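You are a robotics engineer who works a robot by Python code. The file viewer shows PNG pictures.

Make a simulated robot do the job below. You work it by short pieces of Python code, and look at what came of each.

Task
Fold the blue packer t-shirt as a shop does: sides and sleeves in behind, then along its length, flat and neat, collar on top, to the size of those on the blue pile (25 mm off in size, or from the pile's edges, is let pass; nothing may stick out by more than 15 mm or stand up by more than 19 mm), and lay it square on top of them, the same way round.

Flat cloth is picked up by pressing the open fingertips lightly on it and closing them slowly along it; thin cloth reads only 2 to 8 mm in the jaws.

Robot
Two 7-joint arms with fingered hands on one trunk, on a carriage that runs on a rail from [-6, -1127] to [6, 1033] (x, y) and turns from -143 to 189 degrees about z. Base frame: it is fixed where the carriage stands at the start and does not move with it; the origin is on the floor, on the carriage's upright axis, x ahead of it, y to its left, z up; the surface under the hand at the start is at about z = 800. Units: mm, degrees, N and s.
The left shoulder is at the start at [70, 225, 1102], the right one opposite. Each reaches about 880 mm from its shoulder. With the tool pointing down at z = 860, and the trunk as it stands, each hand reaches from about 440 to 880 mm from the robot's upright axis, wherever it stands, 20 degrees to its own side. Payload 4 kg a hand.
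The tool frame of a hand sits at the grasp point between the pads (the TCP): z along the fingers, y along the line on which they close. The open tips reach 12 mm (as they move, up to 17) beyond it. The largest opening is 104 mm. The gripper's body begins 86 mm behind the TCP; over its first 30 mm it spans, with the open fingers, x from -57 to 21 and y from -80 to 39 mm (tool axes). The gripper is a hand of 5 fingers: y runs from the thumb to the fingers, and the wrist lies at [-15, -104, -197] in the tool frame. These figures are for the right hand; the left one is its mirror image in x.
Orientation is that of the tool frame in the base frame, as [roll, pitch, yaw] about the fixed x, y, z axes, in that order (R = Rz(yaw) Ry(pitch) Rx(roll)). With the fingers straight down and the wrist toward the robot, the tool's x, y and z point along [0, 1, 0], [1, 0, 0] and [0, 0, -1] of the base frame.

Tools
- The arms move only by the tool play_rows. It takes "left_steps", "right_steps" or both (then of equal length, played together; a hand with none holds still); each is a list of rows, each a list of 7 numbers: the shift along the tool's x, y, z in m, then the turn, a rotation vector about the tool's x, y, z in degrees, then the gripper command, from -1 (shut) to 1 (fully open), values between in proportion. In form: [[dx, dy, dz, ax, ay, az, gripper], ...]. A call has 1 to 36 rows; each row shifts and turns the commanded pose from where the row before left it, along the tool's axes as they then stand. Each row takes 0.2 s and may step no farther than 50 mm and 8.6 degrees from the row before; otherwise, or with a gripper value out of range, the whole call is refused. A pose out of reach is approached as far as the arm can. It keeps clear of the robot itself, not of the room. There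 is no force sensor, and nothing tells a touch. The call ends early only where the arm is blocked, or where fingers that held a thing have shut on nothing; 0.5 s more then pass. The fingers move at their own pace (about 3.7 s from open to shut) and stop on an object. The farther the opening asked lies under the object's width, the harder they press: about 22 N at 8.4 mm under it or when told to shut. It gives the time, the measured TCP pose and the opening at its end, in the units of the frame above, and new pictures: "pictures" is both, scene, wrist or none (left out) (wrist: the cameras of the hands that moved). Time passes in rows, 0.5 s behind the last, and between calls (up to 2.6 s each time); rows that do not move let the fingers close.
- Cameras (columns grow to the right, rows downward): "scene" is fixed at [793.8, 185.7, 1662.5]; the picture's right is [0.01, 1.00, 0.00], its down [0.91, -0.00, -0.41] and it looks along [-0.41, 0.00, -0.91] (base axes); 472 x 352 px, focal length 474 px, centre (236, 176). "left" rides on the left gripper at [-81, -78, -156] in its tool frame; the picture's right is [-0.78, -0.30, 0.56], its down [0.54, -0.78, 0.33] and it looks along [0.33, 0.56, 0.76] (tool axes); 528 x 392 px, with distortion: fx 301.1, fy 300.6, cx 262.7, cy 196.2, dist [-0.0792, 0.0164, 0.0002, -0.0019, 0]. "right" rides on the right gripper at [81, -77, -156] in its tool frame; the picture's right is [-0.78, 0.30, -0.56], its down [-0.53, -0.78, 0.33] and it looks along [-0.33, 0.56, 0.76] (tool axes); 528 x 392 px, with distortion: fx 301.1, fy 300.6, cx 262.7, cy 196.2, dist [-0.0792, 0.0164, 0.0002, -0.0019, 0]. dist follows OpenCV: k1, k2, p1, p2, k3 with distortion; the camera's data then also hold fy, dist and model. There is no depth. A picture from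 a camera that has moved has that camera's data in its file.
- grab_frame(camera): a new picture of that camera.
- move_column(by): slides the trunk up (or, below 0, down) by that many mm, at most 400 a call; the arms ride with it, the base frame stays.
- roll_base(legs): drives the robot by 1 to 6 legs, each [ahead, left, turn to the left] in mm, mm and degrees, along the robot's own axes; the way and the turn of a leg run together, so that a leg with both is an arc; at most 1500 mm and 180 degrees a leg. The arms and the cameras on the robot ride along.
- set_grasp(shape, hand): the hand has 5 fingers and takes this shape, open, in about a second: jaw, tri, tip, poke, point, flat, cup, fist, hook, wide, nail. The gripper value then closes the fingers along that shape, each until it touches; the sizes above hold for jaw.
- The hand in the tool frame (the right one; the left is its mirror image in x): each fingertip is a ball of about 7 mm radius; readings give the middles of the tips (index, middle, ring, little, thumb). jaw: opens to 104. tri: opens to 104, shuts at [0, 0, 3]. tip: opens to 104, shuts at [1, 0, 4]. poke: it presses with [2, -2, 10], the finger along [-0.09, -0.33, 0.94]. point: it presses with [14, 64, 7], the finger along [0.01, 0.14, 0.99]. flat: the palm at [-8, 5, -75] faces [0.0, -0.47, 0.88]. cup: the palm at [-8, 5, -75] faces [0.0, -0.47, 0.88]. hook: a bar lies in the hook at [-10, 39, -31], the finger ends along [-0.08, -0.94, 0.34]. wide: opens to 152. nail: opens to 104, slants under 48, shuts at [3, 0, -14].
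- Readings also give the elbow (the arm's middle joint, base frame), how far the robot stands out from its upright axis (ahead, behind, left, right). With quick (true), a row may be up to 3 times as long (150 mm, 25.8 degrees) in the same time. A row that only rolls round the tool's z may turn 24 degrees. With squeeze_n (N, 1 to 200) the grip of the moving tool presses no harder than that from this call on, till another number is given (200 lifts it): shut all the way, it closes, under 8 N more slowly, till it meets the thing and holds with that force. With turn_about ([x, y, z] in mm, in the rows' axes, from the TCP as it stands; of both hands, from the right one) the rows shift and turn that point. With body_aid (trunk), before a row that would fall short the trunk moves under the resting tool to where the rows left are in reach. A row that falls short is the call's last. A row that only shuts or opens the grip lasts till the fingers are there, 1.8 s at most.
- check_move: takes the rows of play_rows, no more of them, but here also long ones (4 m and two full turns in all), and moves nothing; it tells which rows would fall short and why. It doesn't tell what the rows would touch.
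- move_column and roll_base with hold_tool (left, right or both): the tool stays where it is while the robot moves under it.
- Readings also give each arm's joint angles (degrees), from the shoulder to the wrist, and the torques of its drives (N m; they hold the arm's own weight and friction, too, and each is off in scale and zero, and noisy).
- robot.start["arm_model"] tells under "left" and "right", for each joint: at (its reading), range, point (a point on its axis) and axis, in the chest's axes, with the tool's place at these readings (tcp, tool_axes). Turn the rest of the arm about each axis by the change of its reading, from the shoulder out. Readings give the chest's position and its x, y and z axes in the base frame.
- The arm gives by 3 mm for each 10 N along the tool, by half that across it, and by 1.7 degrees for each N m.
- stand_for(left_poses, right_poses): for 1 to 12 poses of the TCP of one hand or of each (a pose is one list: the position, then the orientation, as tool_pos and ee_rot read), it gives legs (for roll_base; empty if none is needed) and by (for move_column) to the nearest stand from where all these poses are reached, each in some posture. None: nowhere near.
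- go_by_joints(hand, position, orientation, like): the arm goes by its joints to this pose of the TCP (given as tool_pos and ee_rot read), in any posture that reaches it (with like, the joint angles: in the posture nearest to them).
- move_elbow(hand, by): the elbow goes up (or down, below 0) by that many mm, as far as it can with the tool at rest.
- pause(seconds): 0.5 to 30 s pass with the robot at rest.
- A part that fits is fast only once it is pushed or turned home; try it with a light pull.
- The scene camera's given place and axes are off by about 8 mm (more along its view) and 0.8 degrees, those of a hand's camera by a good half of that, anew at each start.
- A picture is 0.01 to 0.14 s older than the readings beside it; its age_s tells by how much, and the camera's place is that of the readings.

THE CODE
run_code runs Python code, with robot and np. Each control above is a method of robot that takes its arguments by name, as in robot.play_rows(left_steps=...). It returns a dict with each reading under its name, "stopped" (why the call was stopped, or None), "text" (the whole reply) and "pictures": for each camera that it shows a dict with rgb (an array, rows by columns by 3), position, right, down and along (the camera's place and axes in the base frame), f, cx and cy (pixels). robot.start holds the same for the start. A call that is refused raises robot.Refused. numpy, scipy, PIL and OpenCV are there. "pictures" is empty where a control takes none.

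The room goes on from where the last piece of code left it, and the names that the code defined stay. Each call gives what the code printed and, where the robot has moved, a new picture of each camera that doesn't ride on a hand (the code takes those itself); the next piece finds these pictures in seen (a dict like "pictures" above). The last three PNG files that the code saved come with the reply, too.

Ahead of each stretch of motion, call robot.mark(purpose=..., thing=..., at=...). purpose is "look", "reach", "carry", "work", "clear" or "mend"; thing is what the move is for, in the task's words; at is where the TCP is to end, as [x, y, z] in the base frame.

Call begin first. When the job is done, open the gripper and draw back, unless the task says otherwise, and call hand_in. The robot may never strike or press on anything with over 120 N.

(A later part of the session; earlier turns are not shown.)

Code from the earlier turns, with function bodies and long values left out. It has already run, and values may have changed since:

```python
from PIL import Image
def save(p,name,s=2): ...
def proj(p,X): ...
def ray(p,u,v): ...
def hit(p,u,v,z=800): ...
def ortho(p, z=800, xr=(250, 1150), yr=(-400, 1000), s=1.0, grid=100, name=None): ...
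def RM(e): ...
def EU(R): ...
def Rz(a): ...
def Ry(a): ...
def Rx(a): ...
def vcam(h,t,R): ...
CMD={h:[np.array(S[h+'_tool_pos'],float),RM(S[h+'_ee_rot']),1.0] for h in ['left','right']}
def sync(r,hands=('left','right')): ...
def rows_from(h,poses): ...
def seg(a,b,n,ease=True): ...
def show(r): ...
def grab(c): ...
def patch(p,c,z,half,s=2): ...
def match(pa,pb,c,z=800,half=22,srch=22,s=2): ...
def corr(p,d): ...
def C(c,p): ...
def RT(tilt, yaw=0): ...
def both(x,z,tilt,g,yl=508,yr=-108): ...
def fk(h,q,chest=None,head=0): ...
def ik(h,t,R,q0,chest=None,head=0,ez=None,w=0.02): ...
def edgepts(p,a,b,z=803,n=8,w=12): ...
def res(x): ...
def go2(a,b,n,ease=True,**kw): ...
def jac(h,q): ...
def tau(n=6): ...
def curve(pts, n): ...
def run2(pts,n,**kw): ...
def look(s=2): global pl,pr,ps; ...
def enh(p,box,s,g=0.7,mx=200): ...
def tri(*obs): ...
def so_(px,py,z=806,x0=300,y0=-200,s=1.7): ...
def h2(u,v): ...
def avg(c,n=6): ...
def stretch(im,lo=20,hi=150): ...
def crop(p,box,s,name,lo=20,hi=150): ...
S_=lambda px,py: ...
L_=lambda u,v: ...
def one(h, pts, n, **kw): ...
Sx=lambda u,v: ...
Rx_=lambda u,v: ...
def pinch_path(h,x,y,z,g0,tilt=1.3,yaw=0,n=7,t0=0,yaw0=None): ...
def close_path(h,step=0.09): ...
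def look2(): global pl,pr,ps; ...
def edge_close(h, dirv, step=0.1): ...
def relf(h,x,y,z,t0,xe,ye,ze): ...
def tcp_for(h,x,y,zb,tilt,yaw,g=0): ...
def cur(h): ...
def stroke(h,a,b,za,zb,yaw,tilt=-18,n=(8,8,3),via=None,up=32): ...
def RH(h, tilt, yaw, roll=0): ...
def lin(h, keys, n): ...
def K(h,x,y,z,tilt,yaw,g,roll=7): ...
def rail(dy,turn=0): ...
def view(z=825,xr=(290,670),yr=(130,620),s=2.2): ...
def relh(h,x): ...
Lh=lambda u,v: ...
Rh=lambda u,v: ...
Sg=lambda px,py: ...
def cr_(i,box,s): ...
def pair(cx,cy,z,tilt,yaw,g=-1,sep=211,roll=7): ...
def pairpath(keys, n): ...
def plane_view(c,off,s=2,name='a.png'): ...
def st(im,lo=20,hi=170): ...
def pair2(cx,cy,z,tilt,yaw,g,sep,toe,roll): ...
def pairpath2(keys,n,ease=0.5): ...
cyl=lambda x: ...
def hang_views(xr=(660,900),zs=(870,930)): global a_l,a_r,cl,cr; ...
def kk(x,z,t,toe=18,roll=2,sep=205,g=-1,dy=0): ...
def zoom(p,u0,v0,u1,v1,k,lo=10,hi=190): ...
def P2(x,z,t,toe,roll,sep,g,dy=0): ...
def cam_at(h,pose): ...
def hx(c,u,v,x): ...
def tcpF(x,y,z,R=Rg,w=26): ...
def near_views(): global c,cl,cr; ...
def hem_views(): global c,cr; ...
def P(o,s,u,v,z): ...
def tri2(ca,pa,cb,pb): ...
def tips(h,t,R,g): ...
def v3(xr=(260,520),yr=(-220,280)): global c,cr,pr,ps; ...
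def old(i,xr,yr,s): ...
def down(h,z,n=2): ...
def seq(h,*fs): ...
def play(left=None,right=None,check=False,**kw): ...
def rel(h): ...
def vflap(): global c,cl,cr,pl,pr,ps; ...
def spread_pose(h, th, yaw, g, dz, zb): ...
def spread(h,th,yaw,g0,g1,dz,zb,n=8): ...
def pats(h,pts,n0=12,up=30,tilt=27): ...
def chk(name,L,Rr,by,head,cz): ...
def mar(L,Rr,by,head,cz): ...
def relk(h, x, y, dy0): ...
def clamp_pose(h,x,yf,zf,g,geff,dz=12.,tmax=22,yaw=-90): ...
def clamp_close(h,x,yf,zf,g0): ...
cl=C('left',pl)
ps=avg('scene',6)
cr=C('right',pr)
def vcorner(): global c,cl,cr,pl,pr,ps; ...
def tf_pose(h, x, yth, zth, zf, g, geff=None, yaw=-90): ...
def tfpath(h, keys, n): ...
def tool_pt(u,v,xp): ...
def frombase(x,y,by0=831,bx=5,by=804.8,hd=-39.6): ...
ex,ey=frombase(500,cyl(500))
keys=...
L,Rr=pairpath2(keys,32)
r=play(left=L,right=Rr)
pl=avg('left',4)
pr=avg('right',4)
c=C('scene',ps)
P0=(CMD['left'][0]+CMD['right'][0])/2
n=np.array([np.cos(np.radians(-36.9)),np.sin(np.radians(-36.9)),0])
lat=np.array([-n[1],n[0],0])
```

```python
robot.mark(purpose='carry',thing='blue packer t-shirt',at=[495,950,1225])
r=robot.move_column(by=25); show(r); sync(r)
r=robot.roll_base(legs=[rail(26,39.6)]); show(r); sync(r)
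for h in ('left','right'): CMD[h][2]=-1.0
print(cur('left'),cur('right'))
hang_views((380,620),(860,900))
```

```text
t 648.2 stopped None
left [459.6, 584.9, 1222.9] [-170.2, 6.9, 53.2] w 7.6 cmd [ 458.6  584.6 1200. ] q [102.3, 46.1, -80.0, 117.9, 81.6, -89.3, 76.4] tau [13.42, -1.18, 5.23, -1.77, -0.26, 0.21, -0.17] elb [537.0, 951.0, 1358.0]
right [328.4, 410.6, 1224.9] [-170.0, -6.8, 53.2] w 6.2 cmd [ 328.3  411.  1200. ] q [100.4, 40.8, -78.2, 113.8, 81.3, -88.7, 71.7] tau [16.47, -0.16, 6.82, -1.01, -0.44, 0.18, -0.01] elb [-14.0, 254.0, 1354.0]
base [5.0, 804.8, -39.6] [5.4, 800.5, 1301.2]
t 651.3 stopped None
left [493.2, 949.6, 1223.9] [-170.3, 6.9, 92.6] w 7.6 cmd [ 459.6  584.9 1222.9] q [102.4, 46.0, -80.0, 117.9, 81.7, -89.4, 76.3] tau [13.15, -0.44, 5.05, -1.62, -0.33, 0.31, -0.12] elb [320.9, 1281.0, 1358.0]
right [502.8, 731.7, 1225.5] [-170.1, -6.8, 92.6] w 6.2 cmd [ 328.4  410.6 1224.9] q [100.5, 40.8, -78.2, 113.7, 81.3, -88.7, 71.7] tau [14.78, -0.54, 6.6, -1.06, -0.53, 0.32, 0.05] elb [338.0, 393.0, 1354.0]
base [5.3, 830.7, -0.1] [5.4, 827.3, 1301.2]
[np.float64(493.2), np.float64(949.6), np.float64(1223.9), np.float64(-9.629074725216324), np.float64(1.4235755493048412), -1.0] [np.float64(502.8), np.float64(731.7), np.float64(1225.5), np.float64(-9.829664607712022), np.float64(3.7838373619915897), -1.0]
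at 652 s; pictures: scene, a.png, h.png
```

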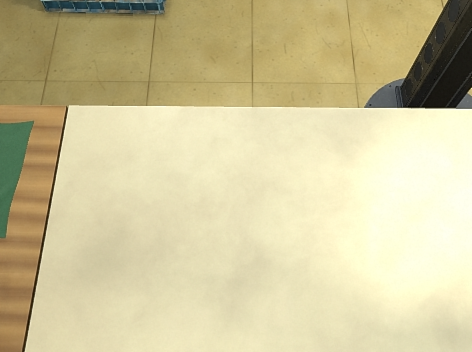

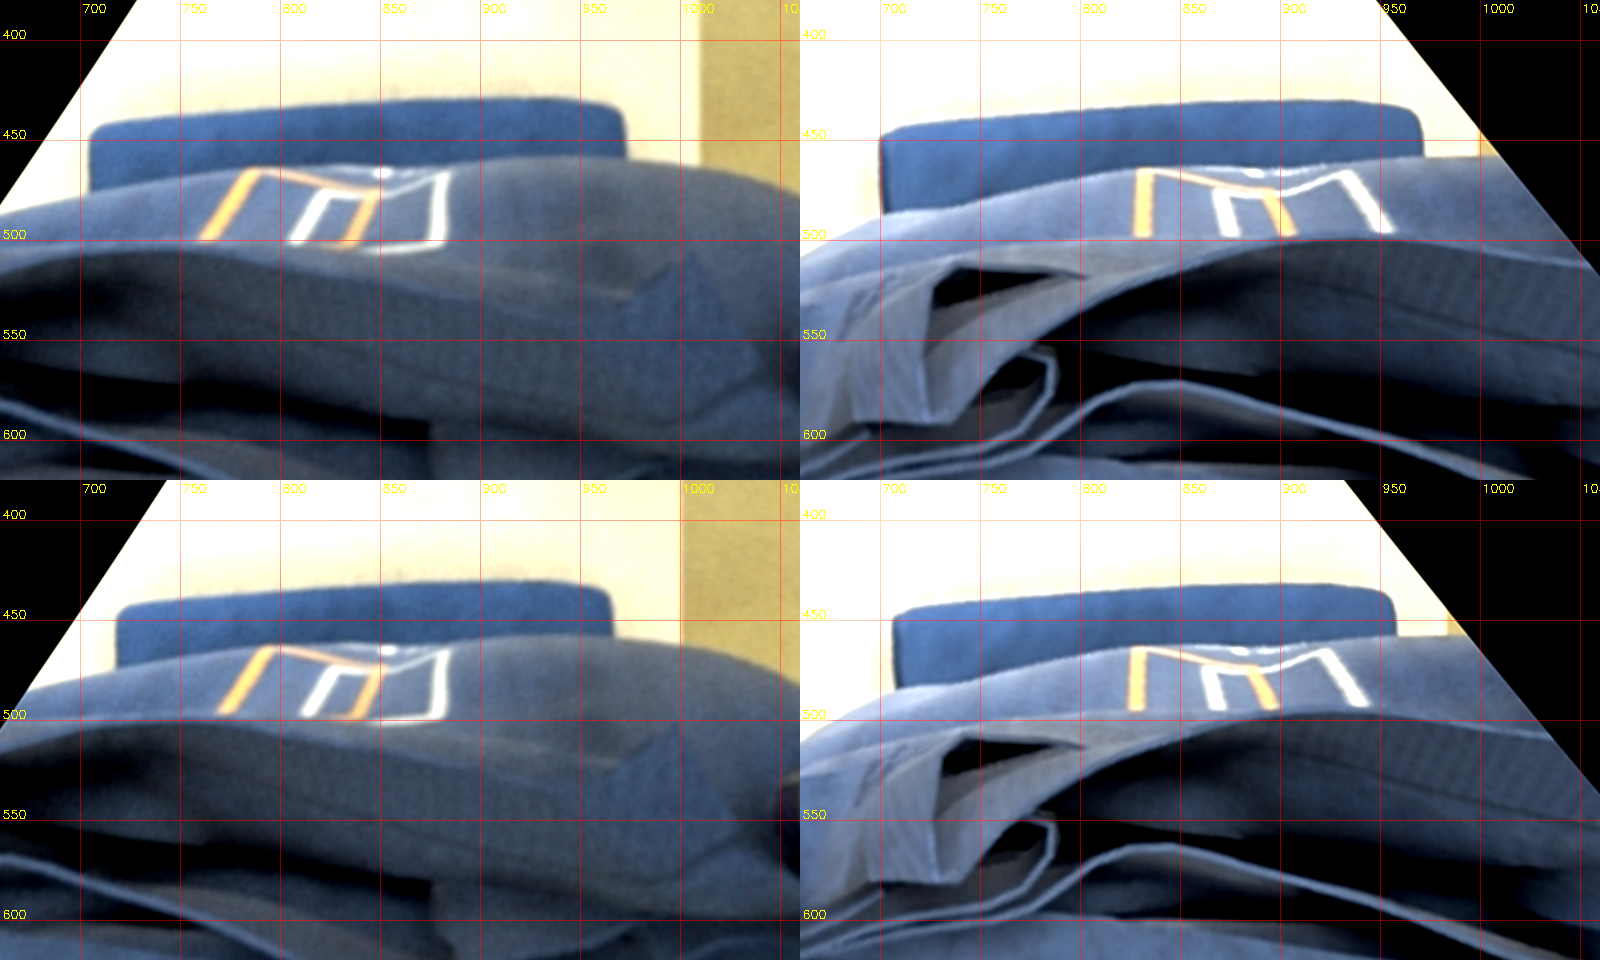

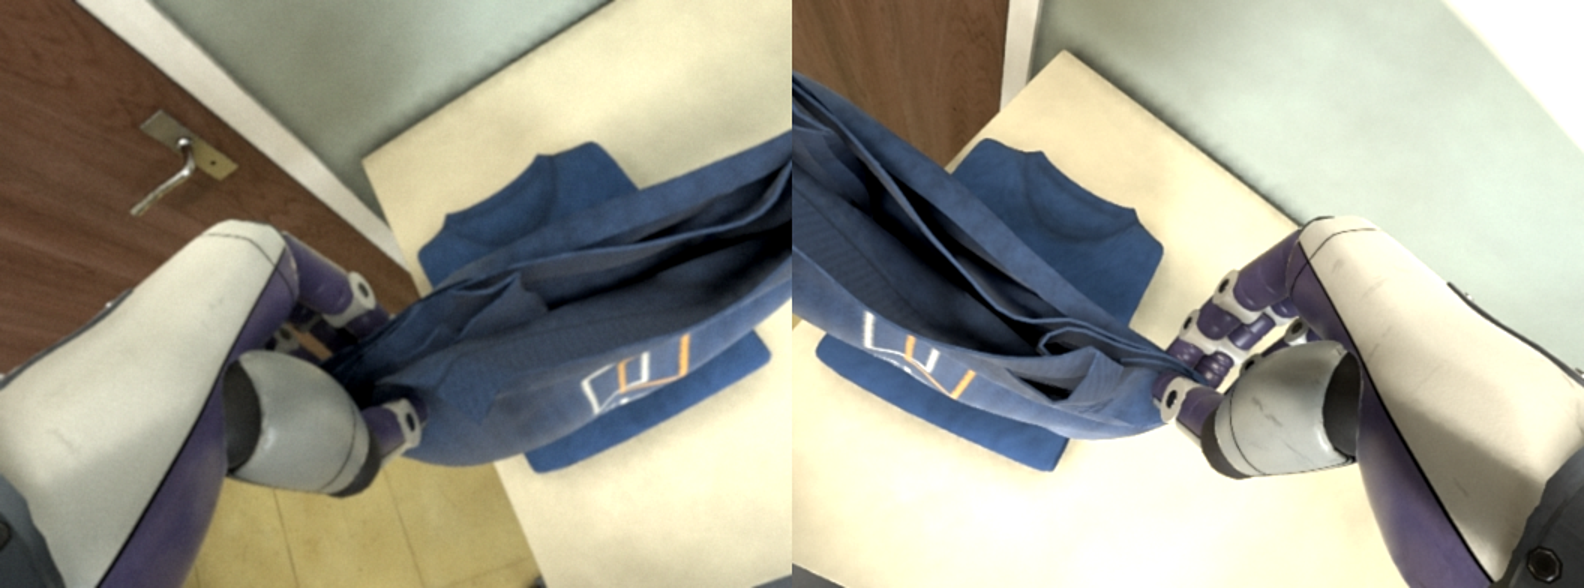

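```python
def k2(x,z,t,sep=218,toe=0,roll=7,g=-1,dy=0): return kk(x,z,t,toe,roll,sep,g,dy)
start=[498,840.7,1224.7,-9.8,2.6,-1,218,0,7]
keys=[start,k2(445,1218,-14),k2(419,1195,-16),k2(420,1170,-16),k2(445,1142,-15),k2(490,1108,-14)]
L,Rr=pairpath2(keys,22)
r=play(left=L,right=Rr,check=True); print(r['text'][:700])
for a,b in zip(L,Rr): print(np.round((a[0]+b[0])/2),mar(a,b,831,0,1301))
```

```text
every row is in reach
left fingertips at the last pose, as now bent (base frame): [[495.0, 944.0, 1103.0], [494.0, 961.0, 1101.0], [489.0, 978.0, 1103.0], [493.0, 994.0, 1113.0], [477.0, 950.0, 1109.0]]
right fingertips at the last pose, as now bent (base frame): [[506.0, 738.0, 1101.0], [505.0, 722.0, 1101.0], [502.0, 706.0, 1102.0], [508.0, 689.0, 1112.0], [490.0, 737.0, 1109.0]]
every row is in reach
left fingertips at the last pose, as now bent (base frame): [[495.0, 944.0, 1103.0], [494.0, 961.0, 1101.0], [489.0, 978.0, 1103.0], [493.0, 994.0, 1113.0], [477.0, 950.0, 1109.0]]
right fingertips at the last pose, as now bent (base frame): [[506.0, 738.0, 1101.0], [505.0, 722.0, 1101.0], [502.0, 706.0, 1102.0], [508.0, 689.0, 1112.0], [490.0, 737.0, 1109.0]]
[ 492.  841. 1225.] [26, 29]
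[ 485.  841. 1224.] [25, 28]
[ 478.  840. 1224.] [24, 27]
[ 470.  840. 1223.] [23, 26]
[ 461.  840. 1221.] [22, 25]
[ 452.  840. 1220.] [21, 24]
[ 443.  839. 1217.] [19, 23]
[ 433.  839. 1212.] [18, 21]
[ 423.  838. 1204.] [16, 19]
[ 419.  838. 1194.] [15, 18]
[ 419.  838. 1182.] [14, 17]
[ 420.  838. 1170.] [13, 17]
[ 425.  839. 1160.] [14, 17]
[ 434.  839. 1151.] [15, 18]
[ 443.  839. 1144.] [16, 19]
[ 451.  840. 1137.] [17, 20]
[ 459.  840. 1130.] [18, 22]
[ 466.  840. 1124.] [19, 23]
[ 473.  841. 1119.] [21, 24]
[ 480.  841. 1115.] [22, 25]
[ 485.  841. 1111.] [23, 26]
[ 490.  842. 1108.] [24, 27]
at 652 s; pictures: scene
```

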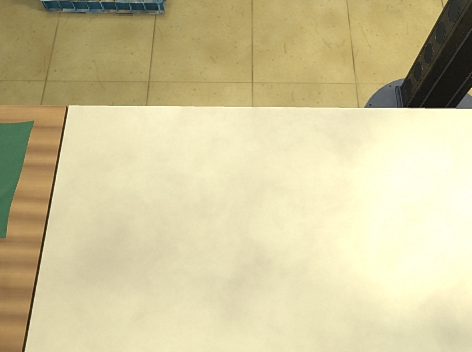

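```python
robot.mark(purpose='carry',thing='blue packer t-shirt',at=[545,953,1075])
keys=[start,k2(450,1218,-13),k2(426,1197,-14),k2(427,1172,-14),k2(452,1147,-12),k2(495,1113,-8),k2(545,1072,-5)]
L,Rr=pairpath2(keys,28)
r=play(left=L,right=Rr)
hang_views((360,600),(860,885))
```

```text
t 658.0 stopped None
left [539.5, 952.1, 1072.4] [-174.9, 7.0, 92.6] w 7.6 cmd [ 539.9  953.1 1072. ] q [86.8, 46.4, -90.8, 116.5, 57.1, -73.8, 79.8] tau [13.52, 1.8, 5.38, -0.13, -0.42, 0.27, -0.07] elb [326.0, 1283.0, 1286.0]
right [549.8, 735.1, 1072.1] [-175.0, -7.1, 92.8] w 5.3 cmd [ 550.1  735.3 1072. ] q [85.2, 40.6, -88.8, 112.2, 57.5, -72.7, 75.1] tau [15.69, 1.33, 7.15, 1.71, -0.59, 0.32, 0.02] elb [344.0, 394.0, 1278.0]
base [5.3, 830.6, -0.1] [5.2, 826.6, 1300.1]
at 659 s; pictures: scene, a.png, h.png
```

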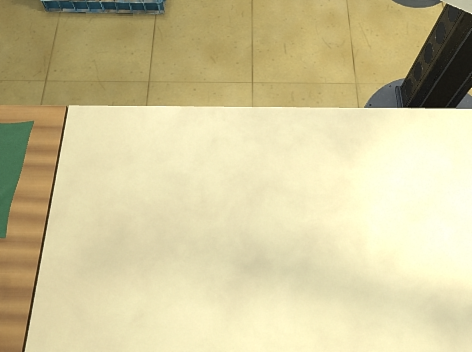

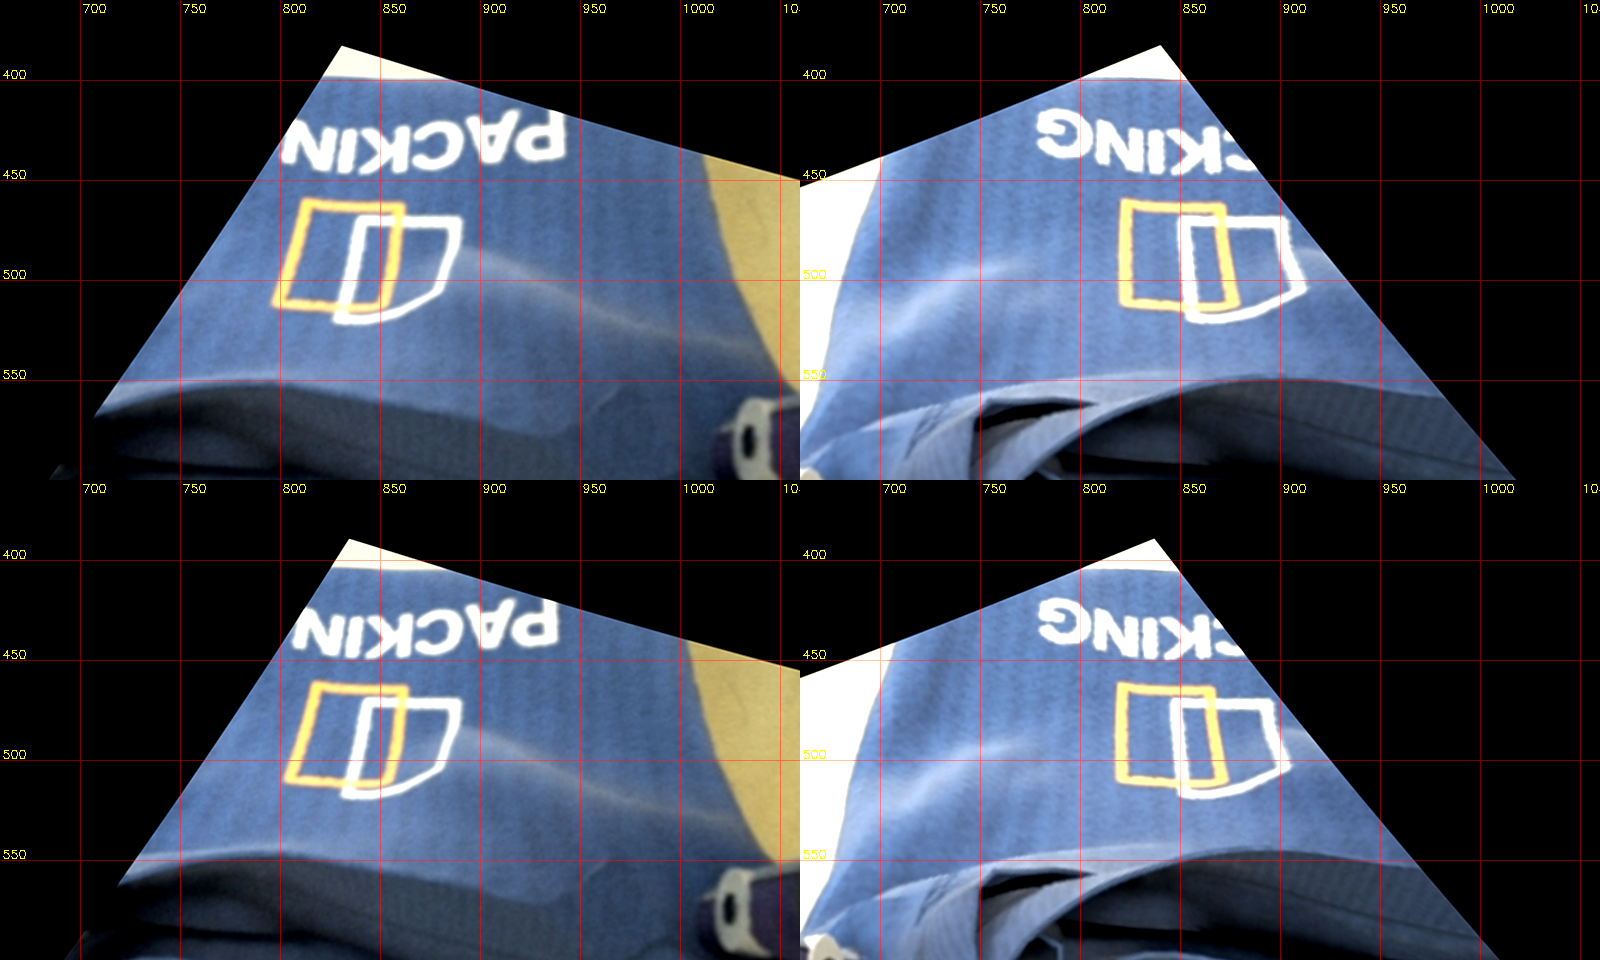

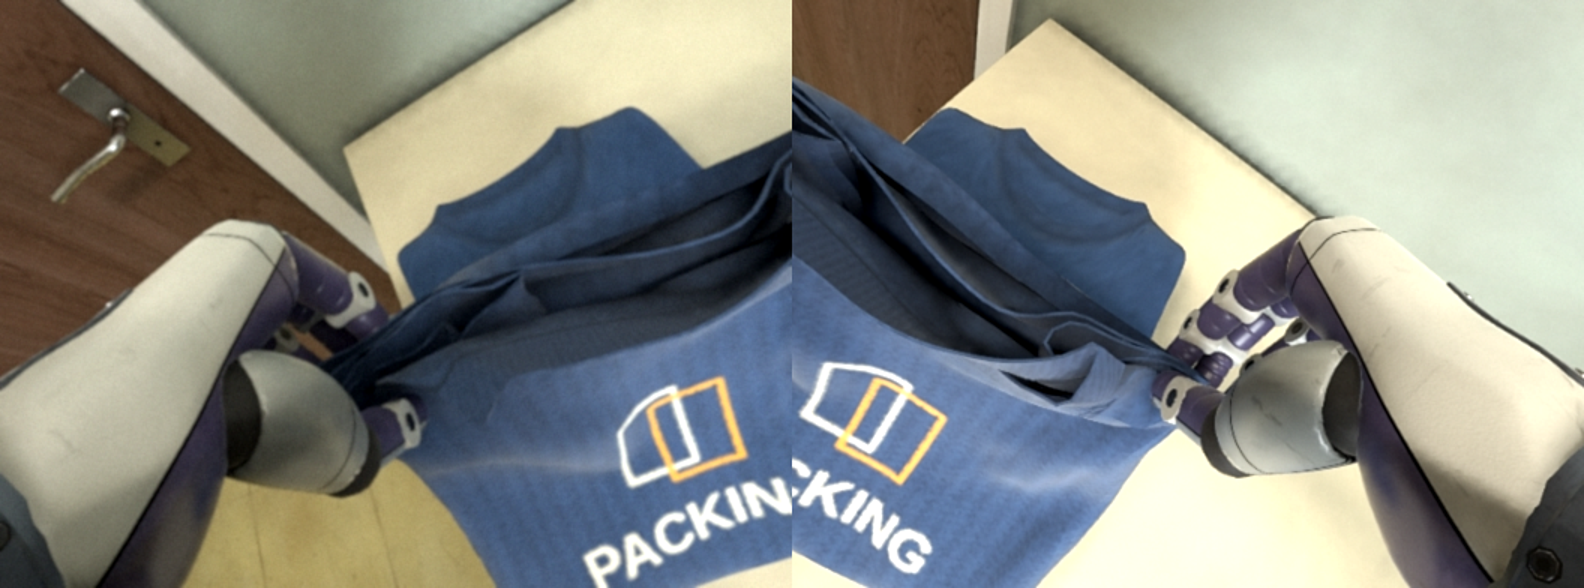

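```python
robot.mark(purpose='carry',thing='blue packer t-shirt',at=[660,958,985])
keys=[k2(545,1072,-5),k2(605,1035,-14),k2(662,982,-24)]
L,Rr=pairpath2(keys,14)
r=play(left=L,right=Rr,check=True); print(r['text'][:40])
if r['text'].startswith('every'):
    r=play(left=L,right=Rr)
    hang_views((400,820),(860,))
```

```text
every row is in reach
left fingertips at the last pose, as now bent (base frame): [[665.0, 952.0, 976.0], [664.0, 969.0, 974.0], [660.0, 986.0, 976.0], [666.0, 1003.0, 985.0], [648.0, 958.0, 984.0]]
right fingertips at the last pose, as now bent (base frame): [[677.0, 746.0, 973.0], [676.0, 731.0, 974.0], [673.0, 714.0, 976.0], [681.0, 697.0, 985.0], [662.0, 745.0, 984.0]]
every row is in reach
left fingertips at
t 662.1 stopped None
left [656.0, 958.1, 982.6] [-156.1, 6.9, 92.7] w 7.6 cmd [656.9 958.6 982. ] q [79.6, 27.1, -89.4, 66.6, 79.0, -68.4, 44.6] tau [18.25, 1.94, 4.72, 0.26, -0.06, 0.42, -0.07] elb [383.0, 1188.0, 1246.0]
right [666.5, 740.6, 982.4] [-156.2, -7.2, 92.6] w 5.1 cmd [667.1 740.8 982. ] q [79.1, 19.0, -87.9, 58.8, 79.5, -68.6, 38.7] tau [20.59, 0.86, 5.88, 1.72, -0.16, 0.44, 0.07] elb [396.0, 508.0, 1241.0]
base [5.3, 830.7, -0.1] [5.1, 826.7, 1301.7]
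at 666 s; pictures: scene, a.png, h.png
```

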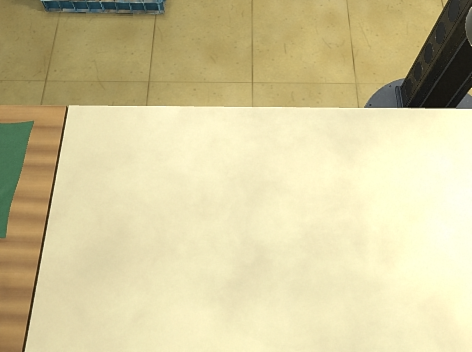

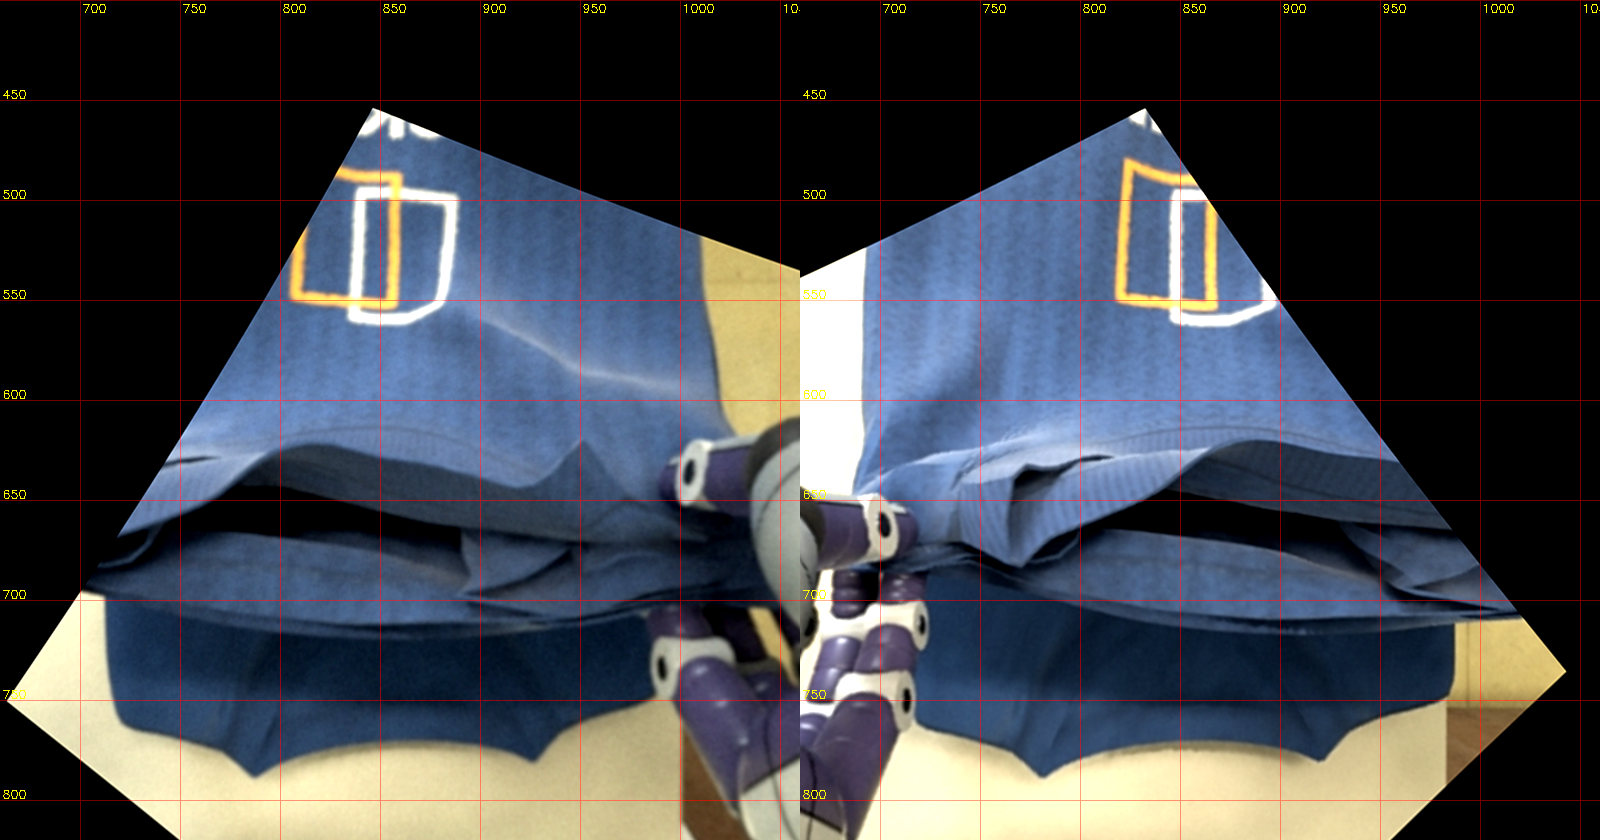

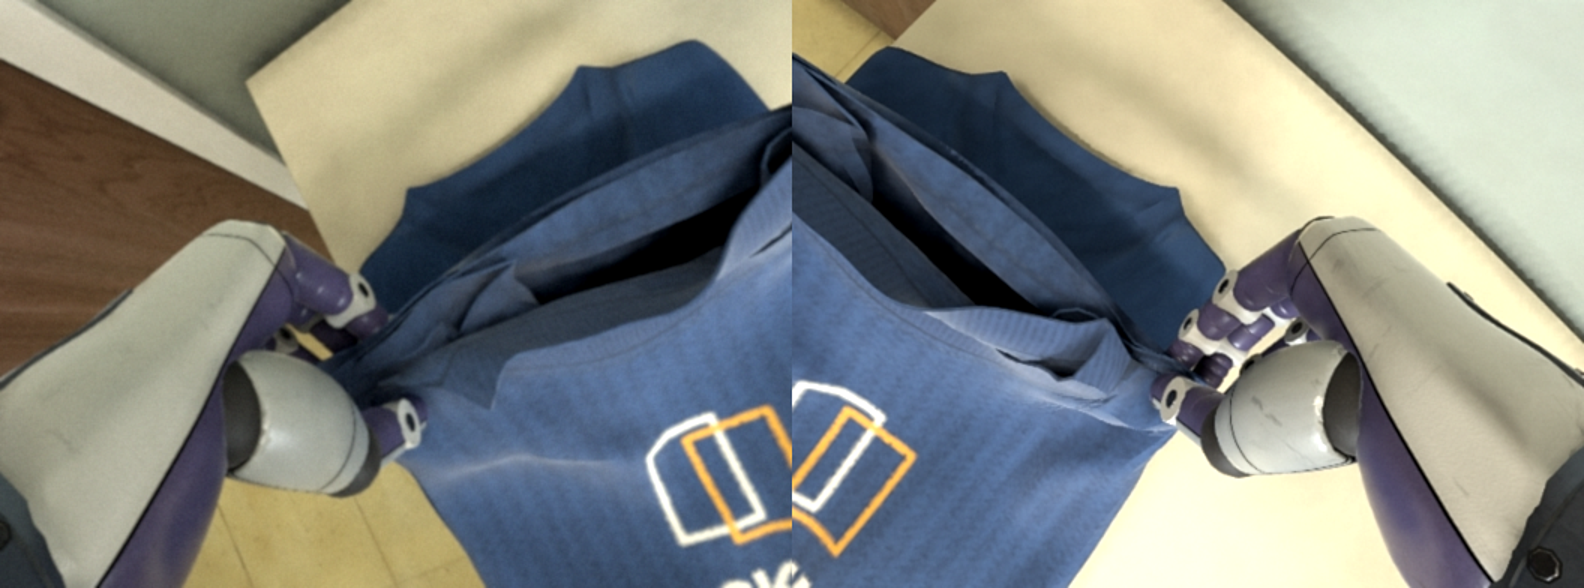

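```python
c0=C('left',pl)
A=st(ortho(c0,858,(400,720),(680,1000),2.5,25),10,220)
Bs=[st(ortho(cc,900,(400,720),(760,920),2.5,25),10,220) for cc in (cl,cr)]
Image.fromarray(np.hstack([A]+Bs)).save('a.png')
print(np.round(cl['position']),np.round(cr['position']))
```

```text
[ 654.  897. 1163.] [ 659.  798. 1165.]
at 666 s; pictures: a.png
```

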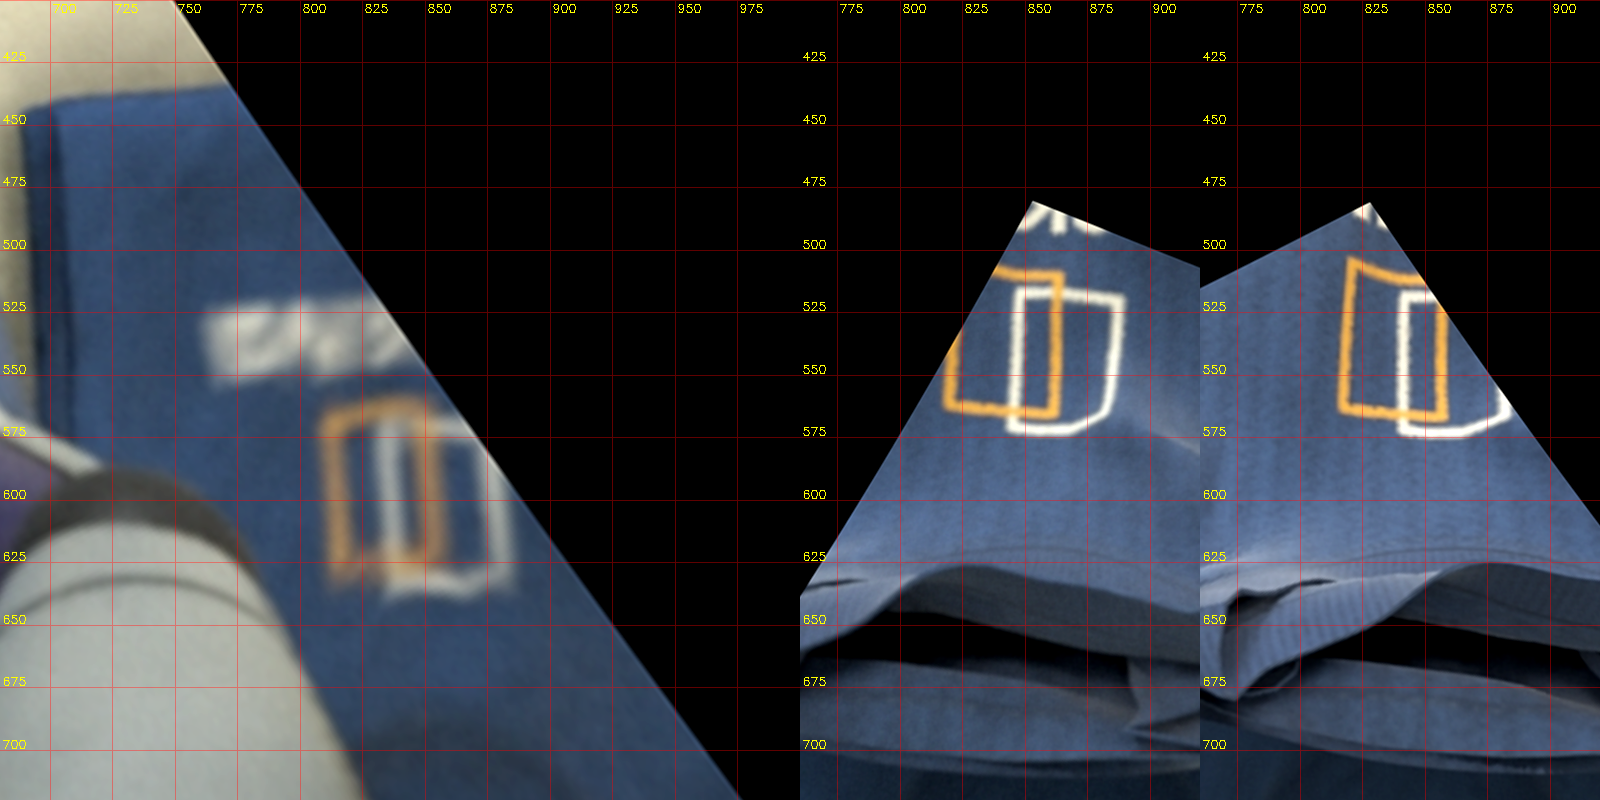

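```python
robot.mark(purpose='carry',thing='blue packer t-shirt',at=[735,958,912])
keys=[k2(662,982,-24),k2(705,952,-19,dy=-3),k2(740,912,-12,dy=-4)]
L,Rr=pairpath2(keys,14)
r=play(left=L,right=Rr,check=True); print(r['text'][:40])
if r['text'].startswith('every'):
    r=play(left=L,right=Rr)
    hang_views((560,820),(858,885))
else: print(r['text'][:800])
```

```text
every row is in reach
left fingertips at the last pose, as now bent (base frame): [[745.0, 952.0, 907.0], [744.0, 969.0, 905.0], [739.0, 986.0, 907.0], [743.0, 1002.0, 918.0], [726.0, 958.0, 913.0]]
right fingertips at the last pose, as now bent (base frame): [[756.0, 745.0, 906.0], [755.0, 730.0, 906.0], [752.0, 714.0, 907.0], [757.0, 697.0, 917.0], [740.0, 745.0, 913.0]]
every row is in reach
left fingertips at
t 669.8 stopped None
left [733.9, 957.3, 912.5] [-168.1, 7.0, 92.7] w 7.6 cmd [734.9 958.2 912. ] q [73.9, 17.5, -91.3, 46.2, 72.9, -50.5, 39.1] tau [18.68, 1.93, 3.6, 0.08, -0.1, 0.68, -0.06] elb [394.0, 1133.0, 1209.0]
right [744.8, 739.6, 913.1] [-168.0, -7.2, 92.6] w 5.1 cmd [745.1 740.5 912. ] q [72.9, 7.7, -86.4, 33.8, 74.3, -51.0, 27.9] tau [21.59, -0.97, 3.67, 1.43, -0.09, 0.75, -0.03] elb [399.0, 574.0, 1202.0]
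base [5.3, 830.6, -0.1] [4.9, 826.4, 1300.4]
at 671 s; pictures: scene, a.png, h.png
```

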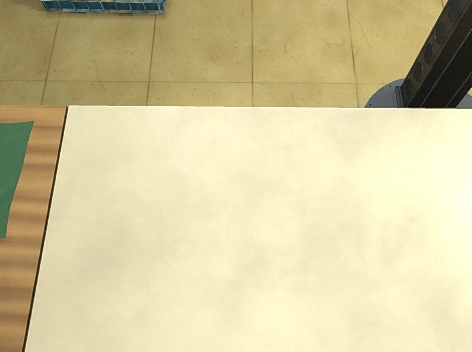

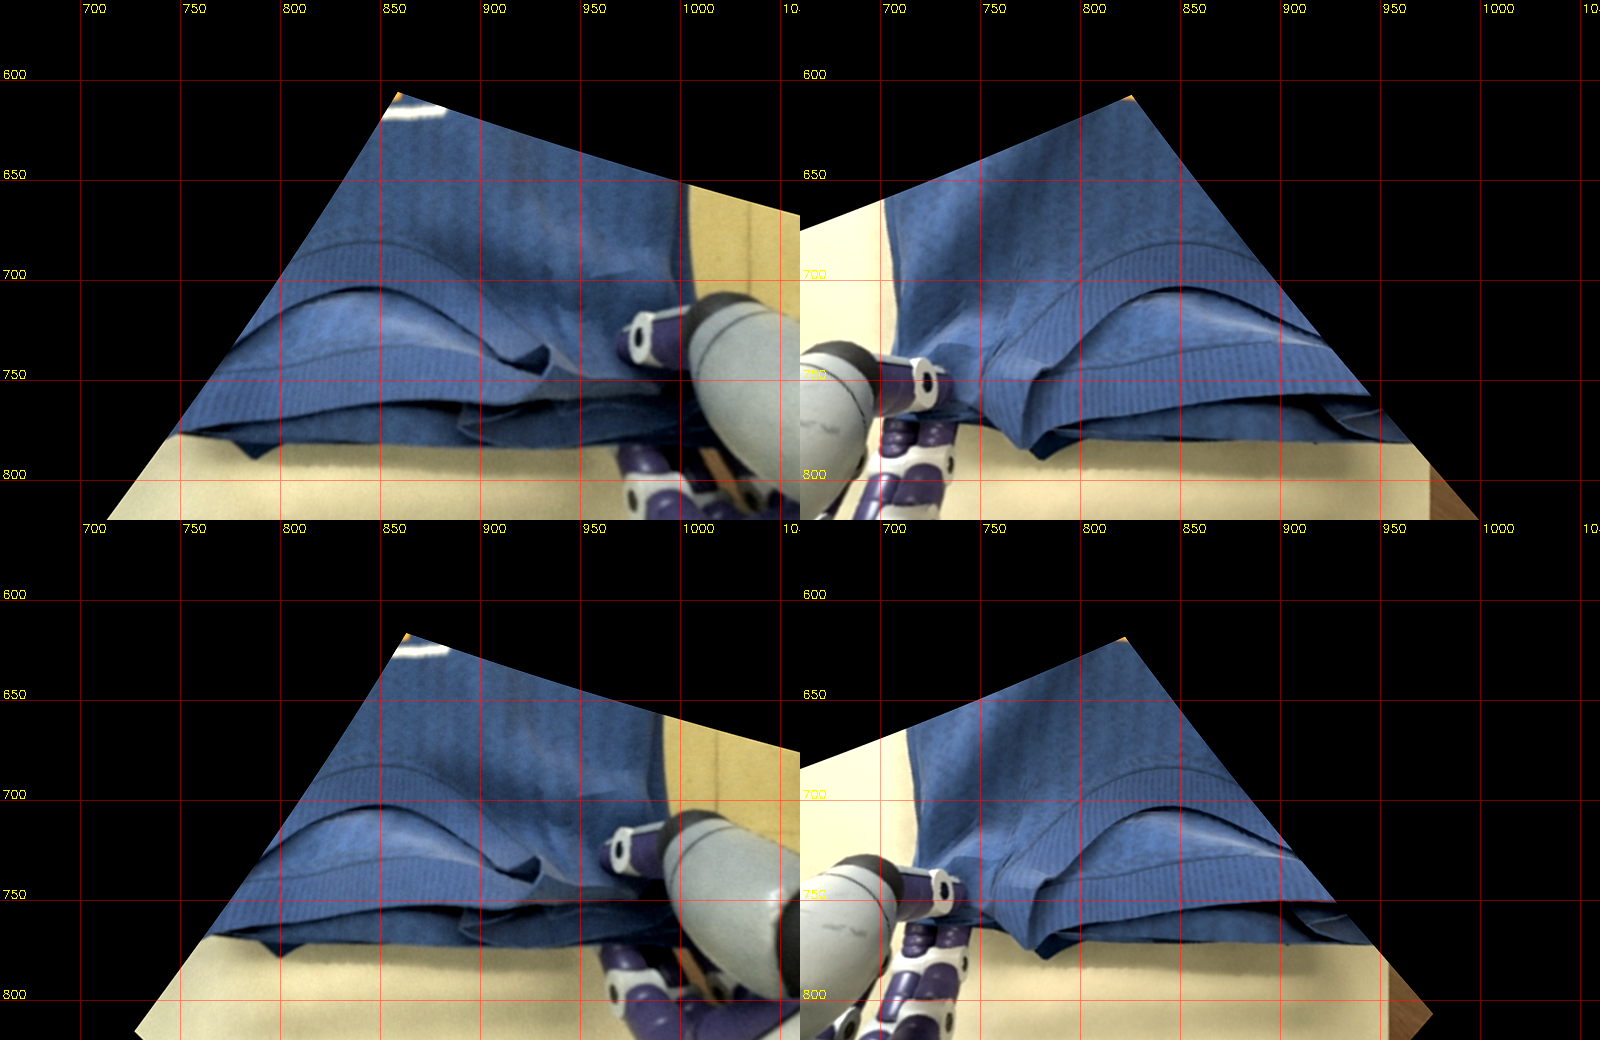

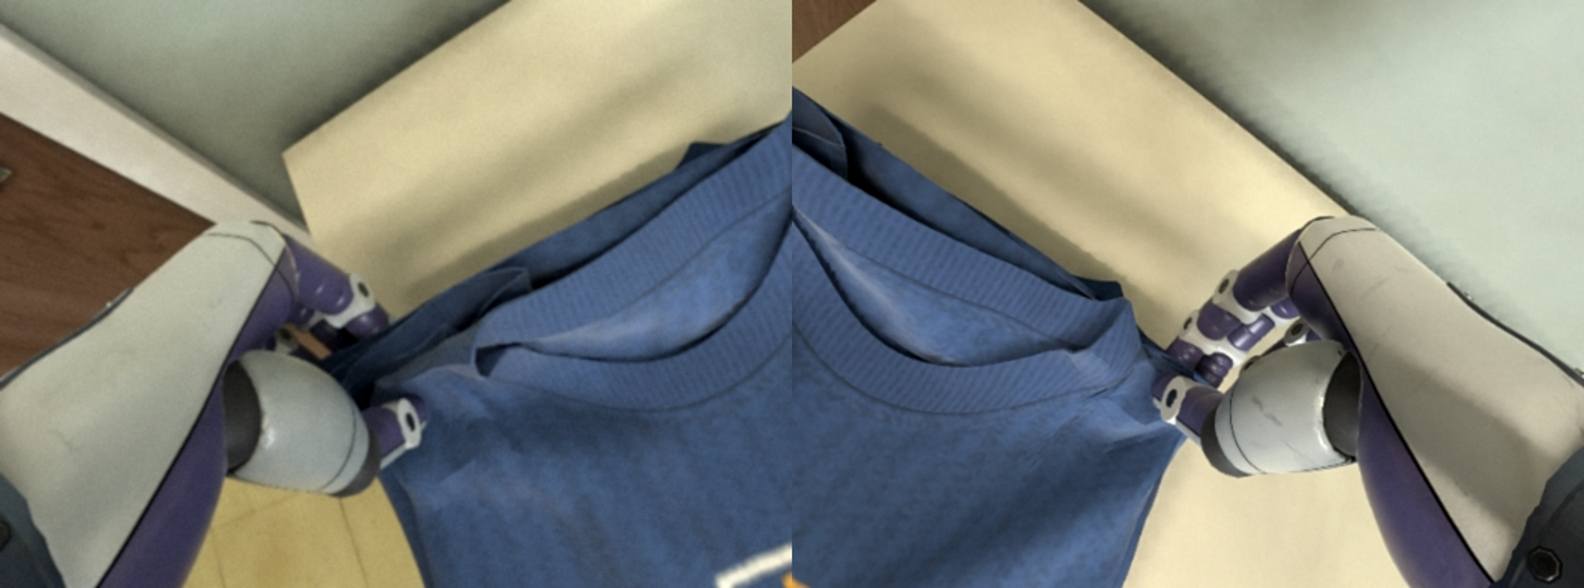

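```python
robot.mark(purpose='carry',thing='blue packer t-shirt',at=[727,957,882])
keys=[k2(740,912,-12,dy=-4),k2(733,882,-12,dy=-4)]
L,Rr=pairpath2(keys,6)
r=play(left=L,right=Rr,check=True); print(r['text'][:40])
if r['text'].startswith('every'):
    r=play(left=L,right=Rr)
    robot.mark(purpose='clear',thing='blue packer t-shirt',at=[740,957,886])
    keys=[k2(733,882,-12,dy=-4),k2(746,885,-8,g=-0.4,dy=-4)]
    L,Rr=pairpath2(keys,7,ease=0)
    r=play(left=L,right=Rr)
    hang_views((600,840),(858,880))
else: print(r['text'][:800])
```

```text
every row is in reach
left fingertips at the last pose, as now bent (base frame): [[739.0, 951.0, 877.0], [737.0, 968.0, 875.0], [732.0, 985.0, 877.0], [736.0, 1002.0, 888.0], [719.0, 957.0, 883.0]]
right fingertips at the last pose, as now bent (base frame): [[749.0, 745.0, 876.0], [748.0, 730.0, 876.0], [744.0, 714.0, 877.0], [750.0, 697.0, 887.0], [733.0, 745.0, 883.0]]
every row is in reach
left fingertips at
t 672.4 stopped None
left [728.2, 956.2, 884.6] [-168.3, 7.2, 92.7] w 6.9 cmd [727.9 957.9 882. ] q [71.2, 16.8, -91.2, 44.7, 71.5, -47.9, 39.2] tau [16.16, 2.79, 2.67, -0.11, -0.08, -0.06, -0.21] elb [390.0, 1129.0, 1193.0]
right [738.0, 739.9, 883.4] [-168.1, -7.2, 92.6] w 5.1 cmd [738.1 740.1 882. ] q [70.1, 6.8, -86.1, 31.8, 73.3, -48.3, 27.2] tau [20.47, 0.28, 2.61, 2.32, -0.17, 0.26, -0.04] elb [394.0, 580.0, 1186.0]
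base [5.3, 830.6, -0.1] [4.7, 826.3, 1300.5]
t 674.6 stopped None
left [740.2, 957.7, 885.4] [-171.7, 7.0, 92.5] w 30.6 cmd [740.9 958.5 885. ] q [71.1, 16.7, -91.6, 44.7, 68.4, -45.0, 41.4] tau [18.84, 0.53, 3.32, 0.24, -0.1, 0.64, -0.08] elb [390.0, 1129.0, 1192.0]
right [750.9, 741.4, 885.7] [-172.1, -6.9, 92.5] w 30.6 cmd [751.1 740.7 885. ] q [70.0, 7.1, -86.8, 32.9, 70.1, -44.7, 30.3] tau [20.94, -0.08, 2.75, 2.18, -0.18, 0.68, 0.06] elb [394.0, 578.0, 1185.0]
base [5.3, 830.7, -0.1] [5.1, 826.6, 1300.4]
at 675 s; pictures: scene, a.png, h.png
```

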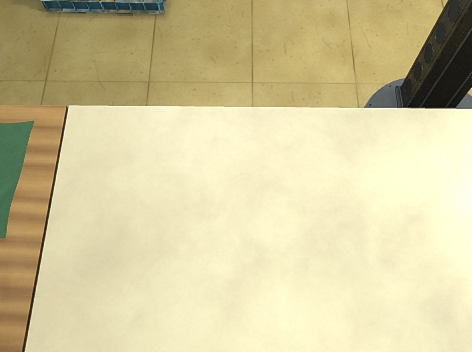

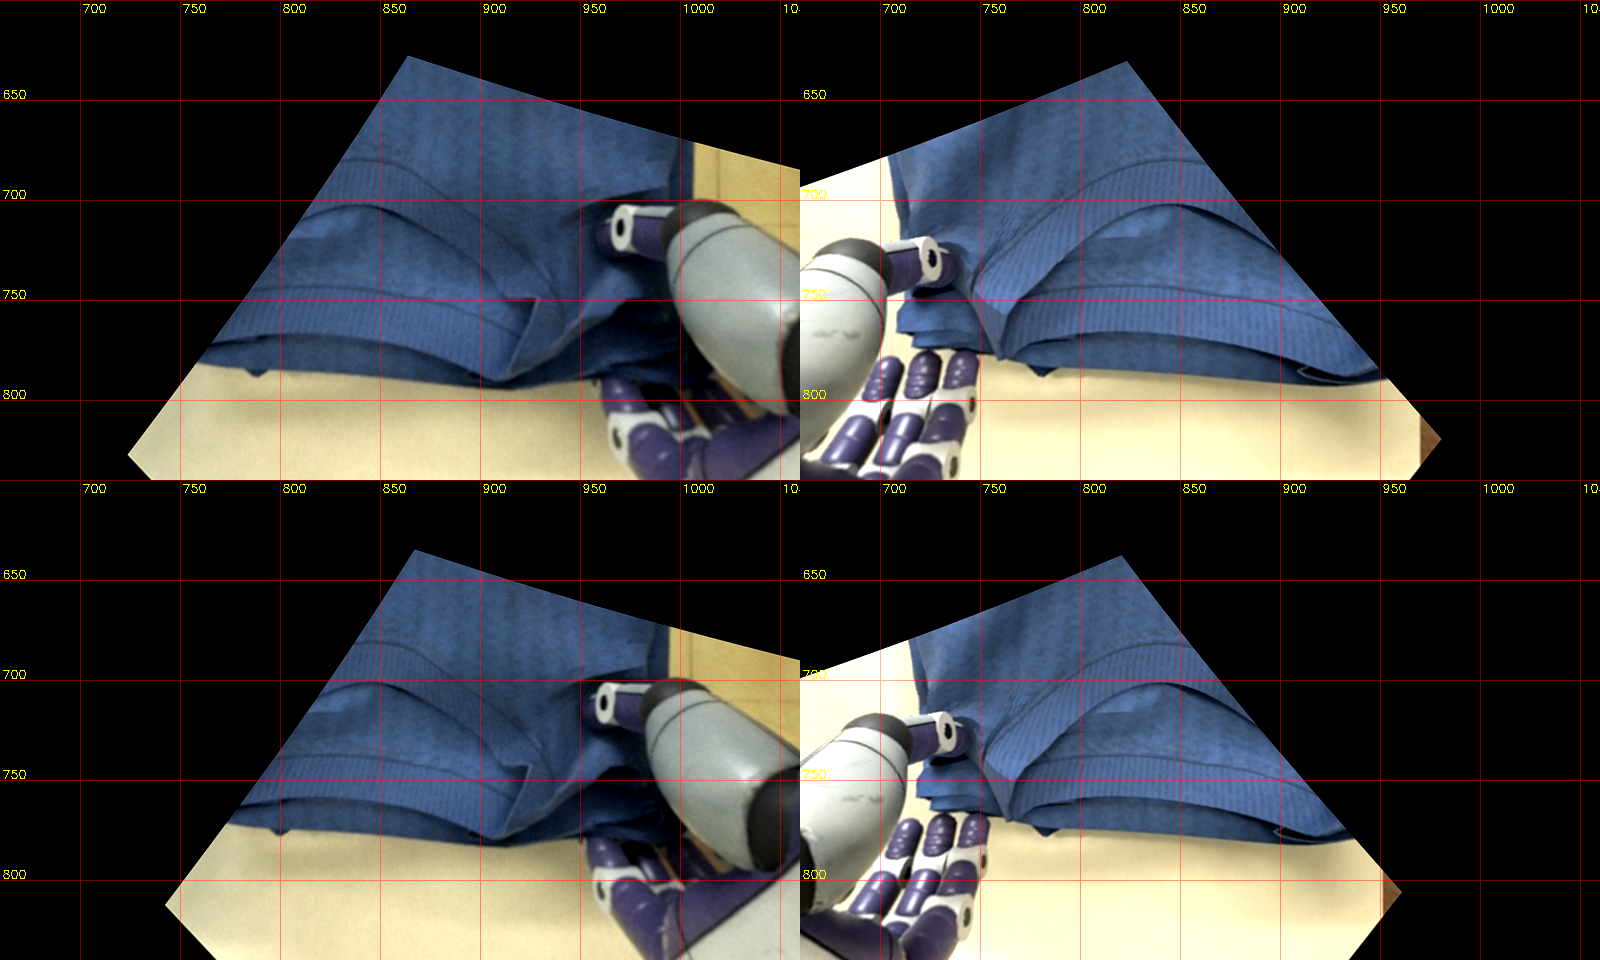

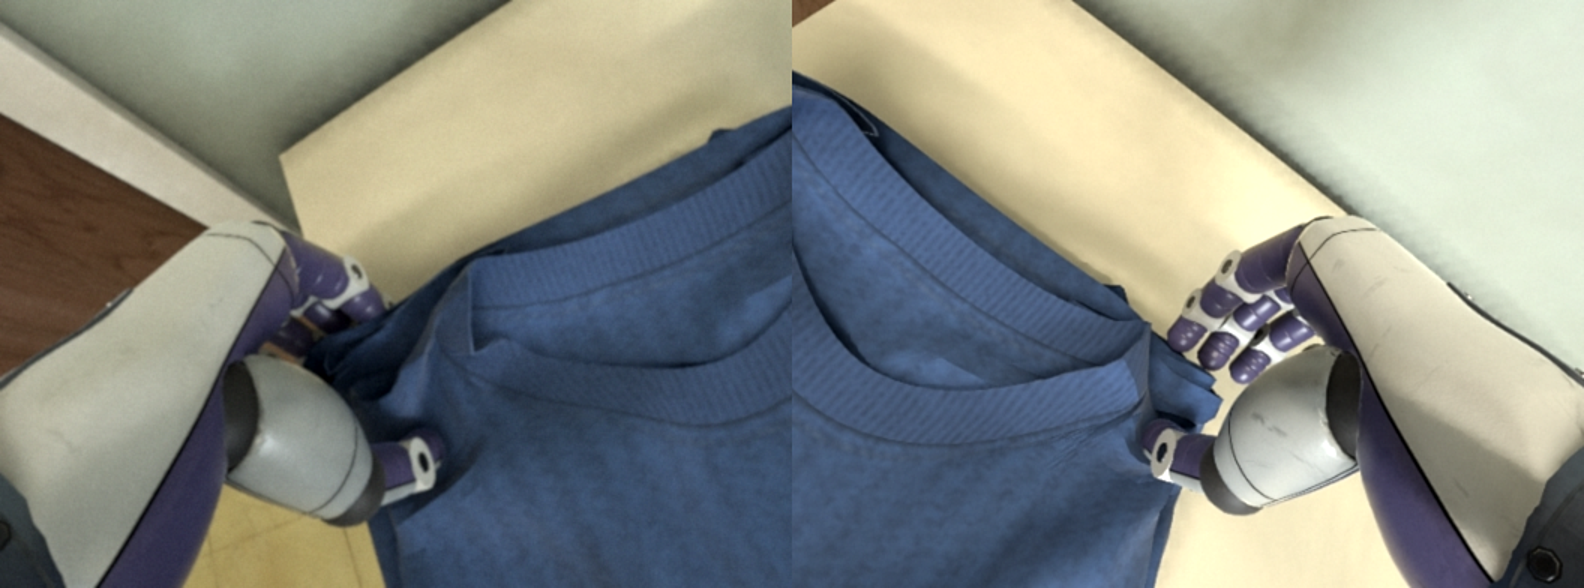

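```python
robot.mark(purpose='clear',thing='blue packer t-shirt',at=[690,990,1000])
keys=[k2(746,885,-8,g=-0.4,dy=-4),k2(764,889,-3,g=-0.35,dy=-4),k2(778,905,2,g=-0.35,dy=-4),k2(765,945,-3,g=-0.35,dy=-2,sep=235),k2(690,995,-15,g=-0.35,sep=280)]
L,Rr=pairpath2(keys,18,ease=0.7)
r=play(left=L,right=Rr,check=True); print(r['text'][:40])
if r['text'].startswith('every'):
    r=play(left=L,right=Rr)
    hang_views((560,830),(858,880))
else: print(r['text'][:800])
```

```text
every row is in reach
left fingertips at the last pose, as now bent (base frame): [[704.0, 984.0, 987.0], [704.0, 1001.0, 985.0], [704.0, 1018.0, 987.0], [708.0, 1035.0, 996.0], [659.0, 989.0, 999.0]]
right fingertips at the last pose, as now bent (base frame): [[716.0, 719.0, 987.0], [718.0, 702.0, 984.0], [719.0, 686.0, 985.0], [725.0, 669.0, 995.0], [673.0, 710.0, 999.0]]
every row is in reach
left fingertips at
t 679.1 stopped None
left [682.7, 989.9, 995.1] [-164.9, 6.9, 92.9] w 32.9 cmd [683.4 990.8 995. ] q [81.5, 31.7, -91.7, 70.1, 74.3, -61.3, 46.9] tau [17.86, 0.73, 4.95, -0.3, 0.0, 0.42, -0.18] elb [373.0, 1212.0, 1257.0]
right [696.1, 710.8, 995.9] [-165.2, -7.2, 92.6] w 33.1 cmd [696.6 711.2 995. ] q [80.7, 23.7, -89.7, 62.7, 75.4, -61.3, 40.6] tau [21.58, 0.49, 6.25, 0.76, -0.13, 0.4, -0.02] elb [389.0, 482.0, 1251.0]
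base [5.3, 830.7, -0.1] [5.1, 826.6, 1302.2]
at 679 s; pictures: scene, a.png, h.png
```

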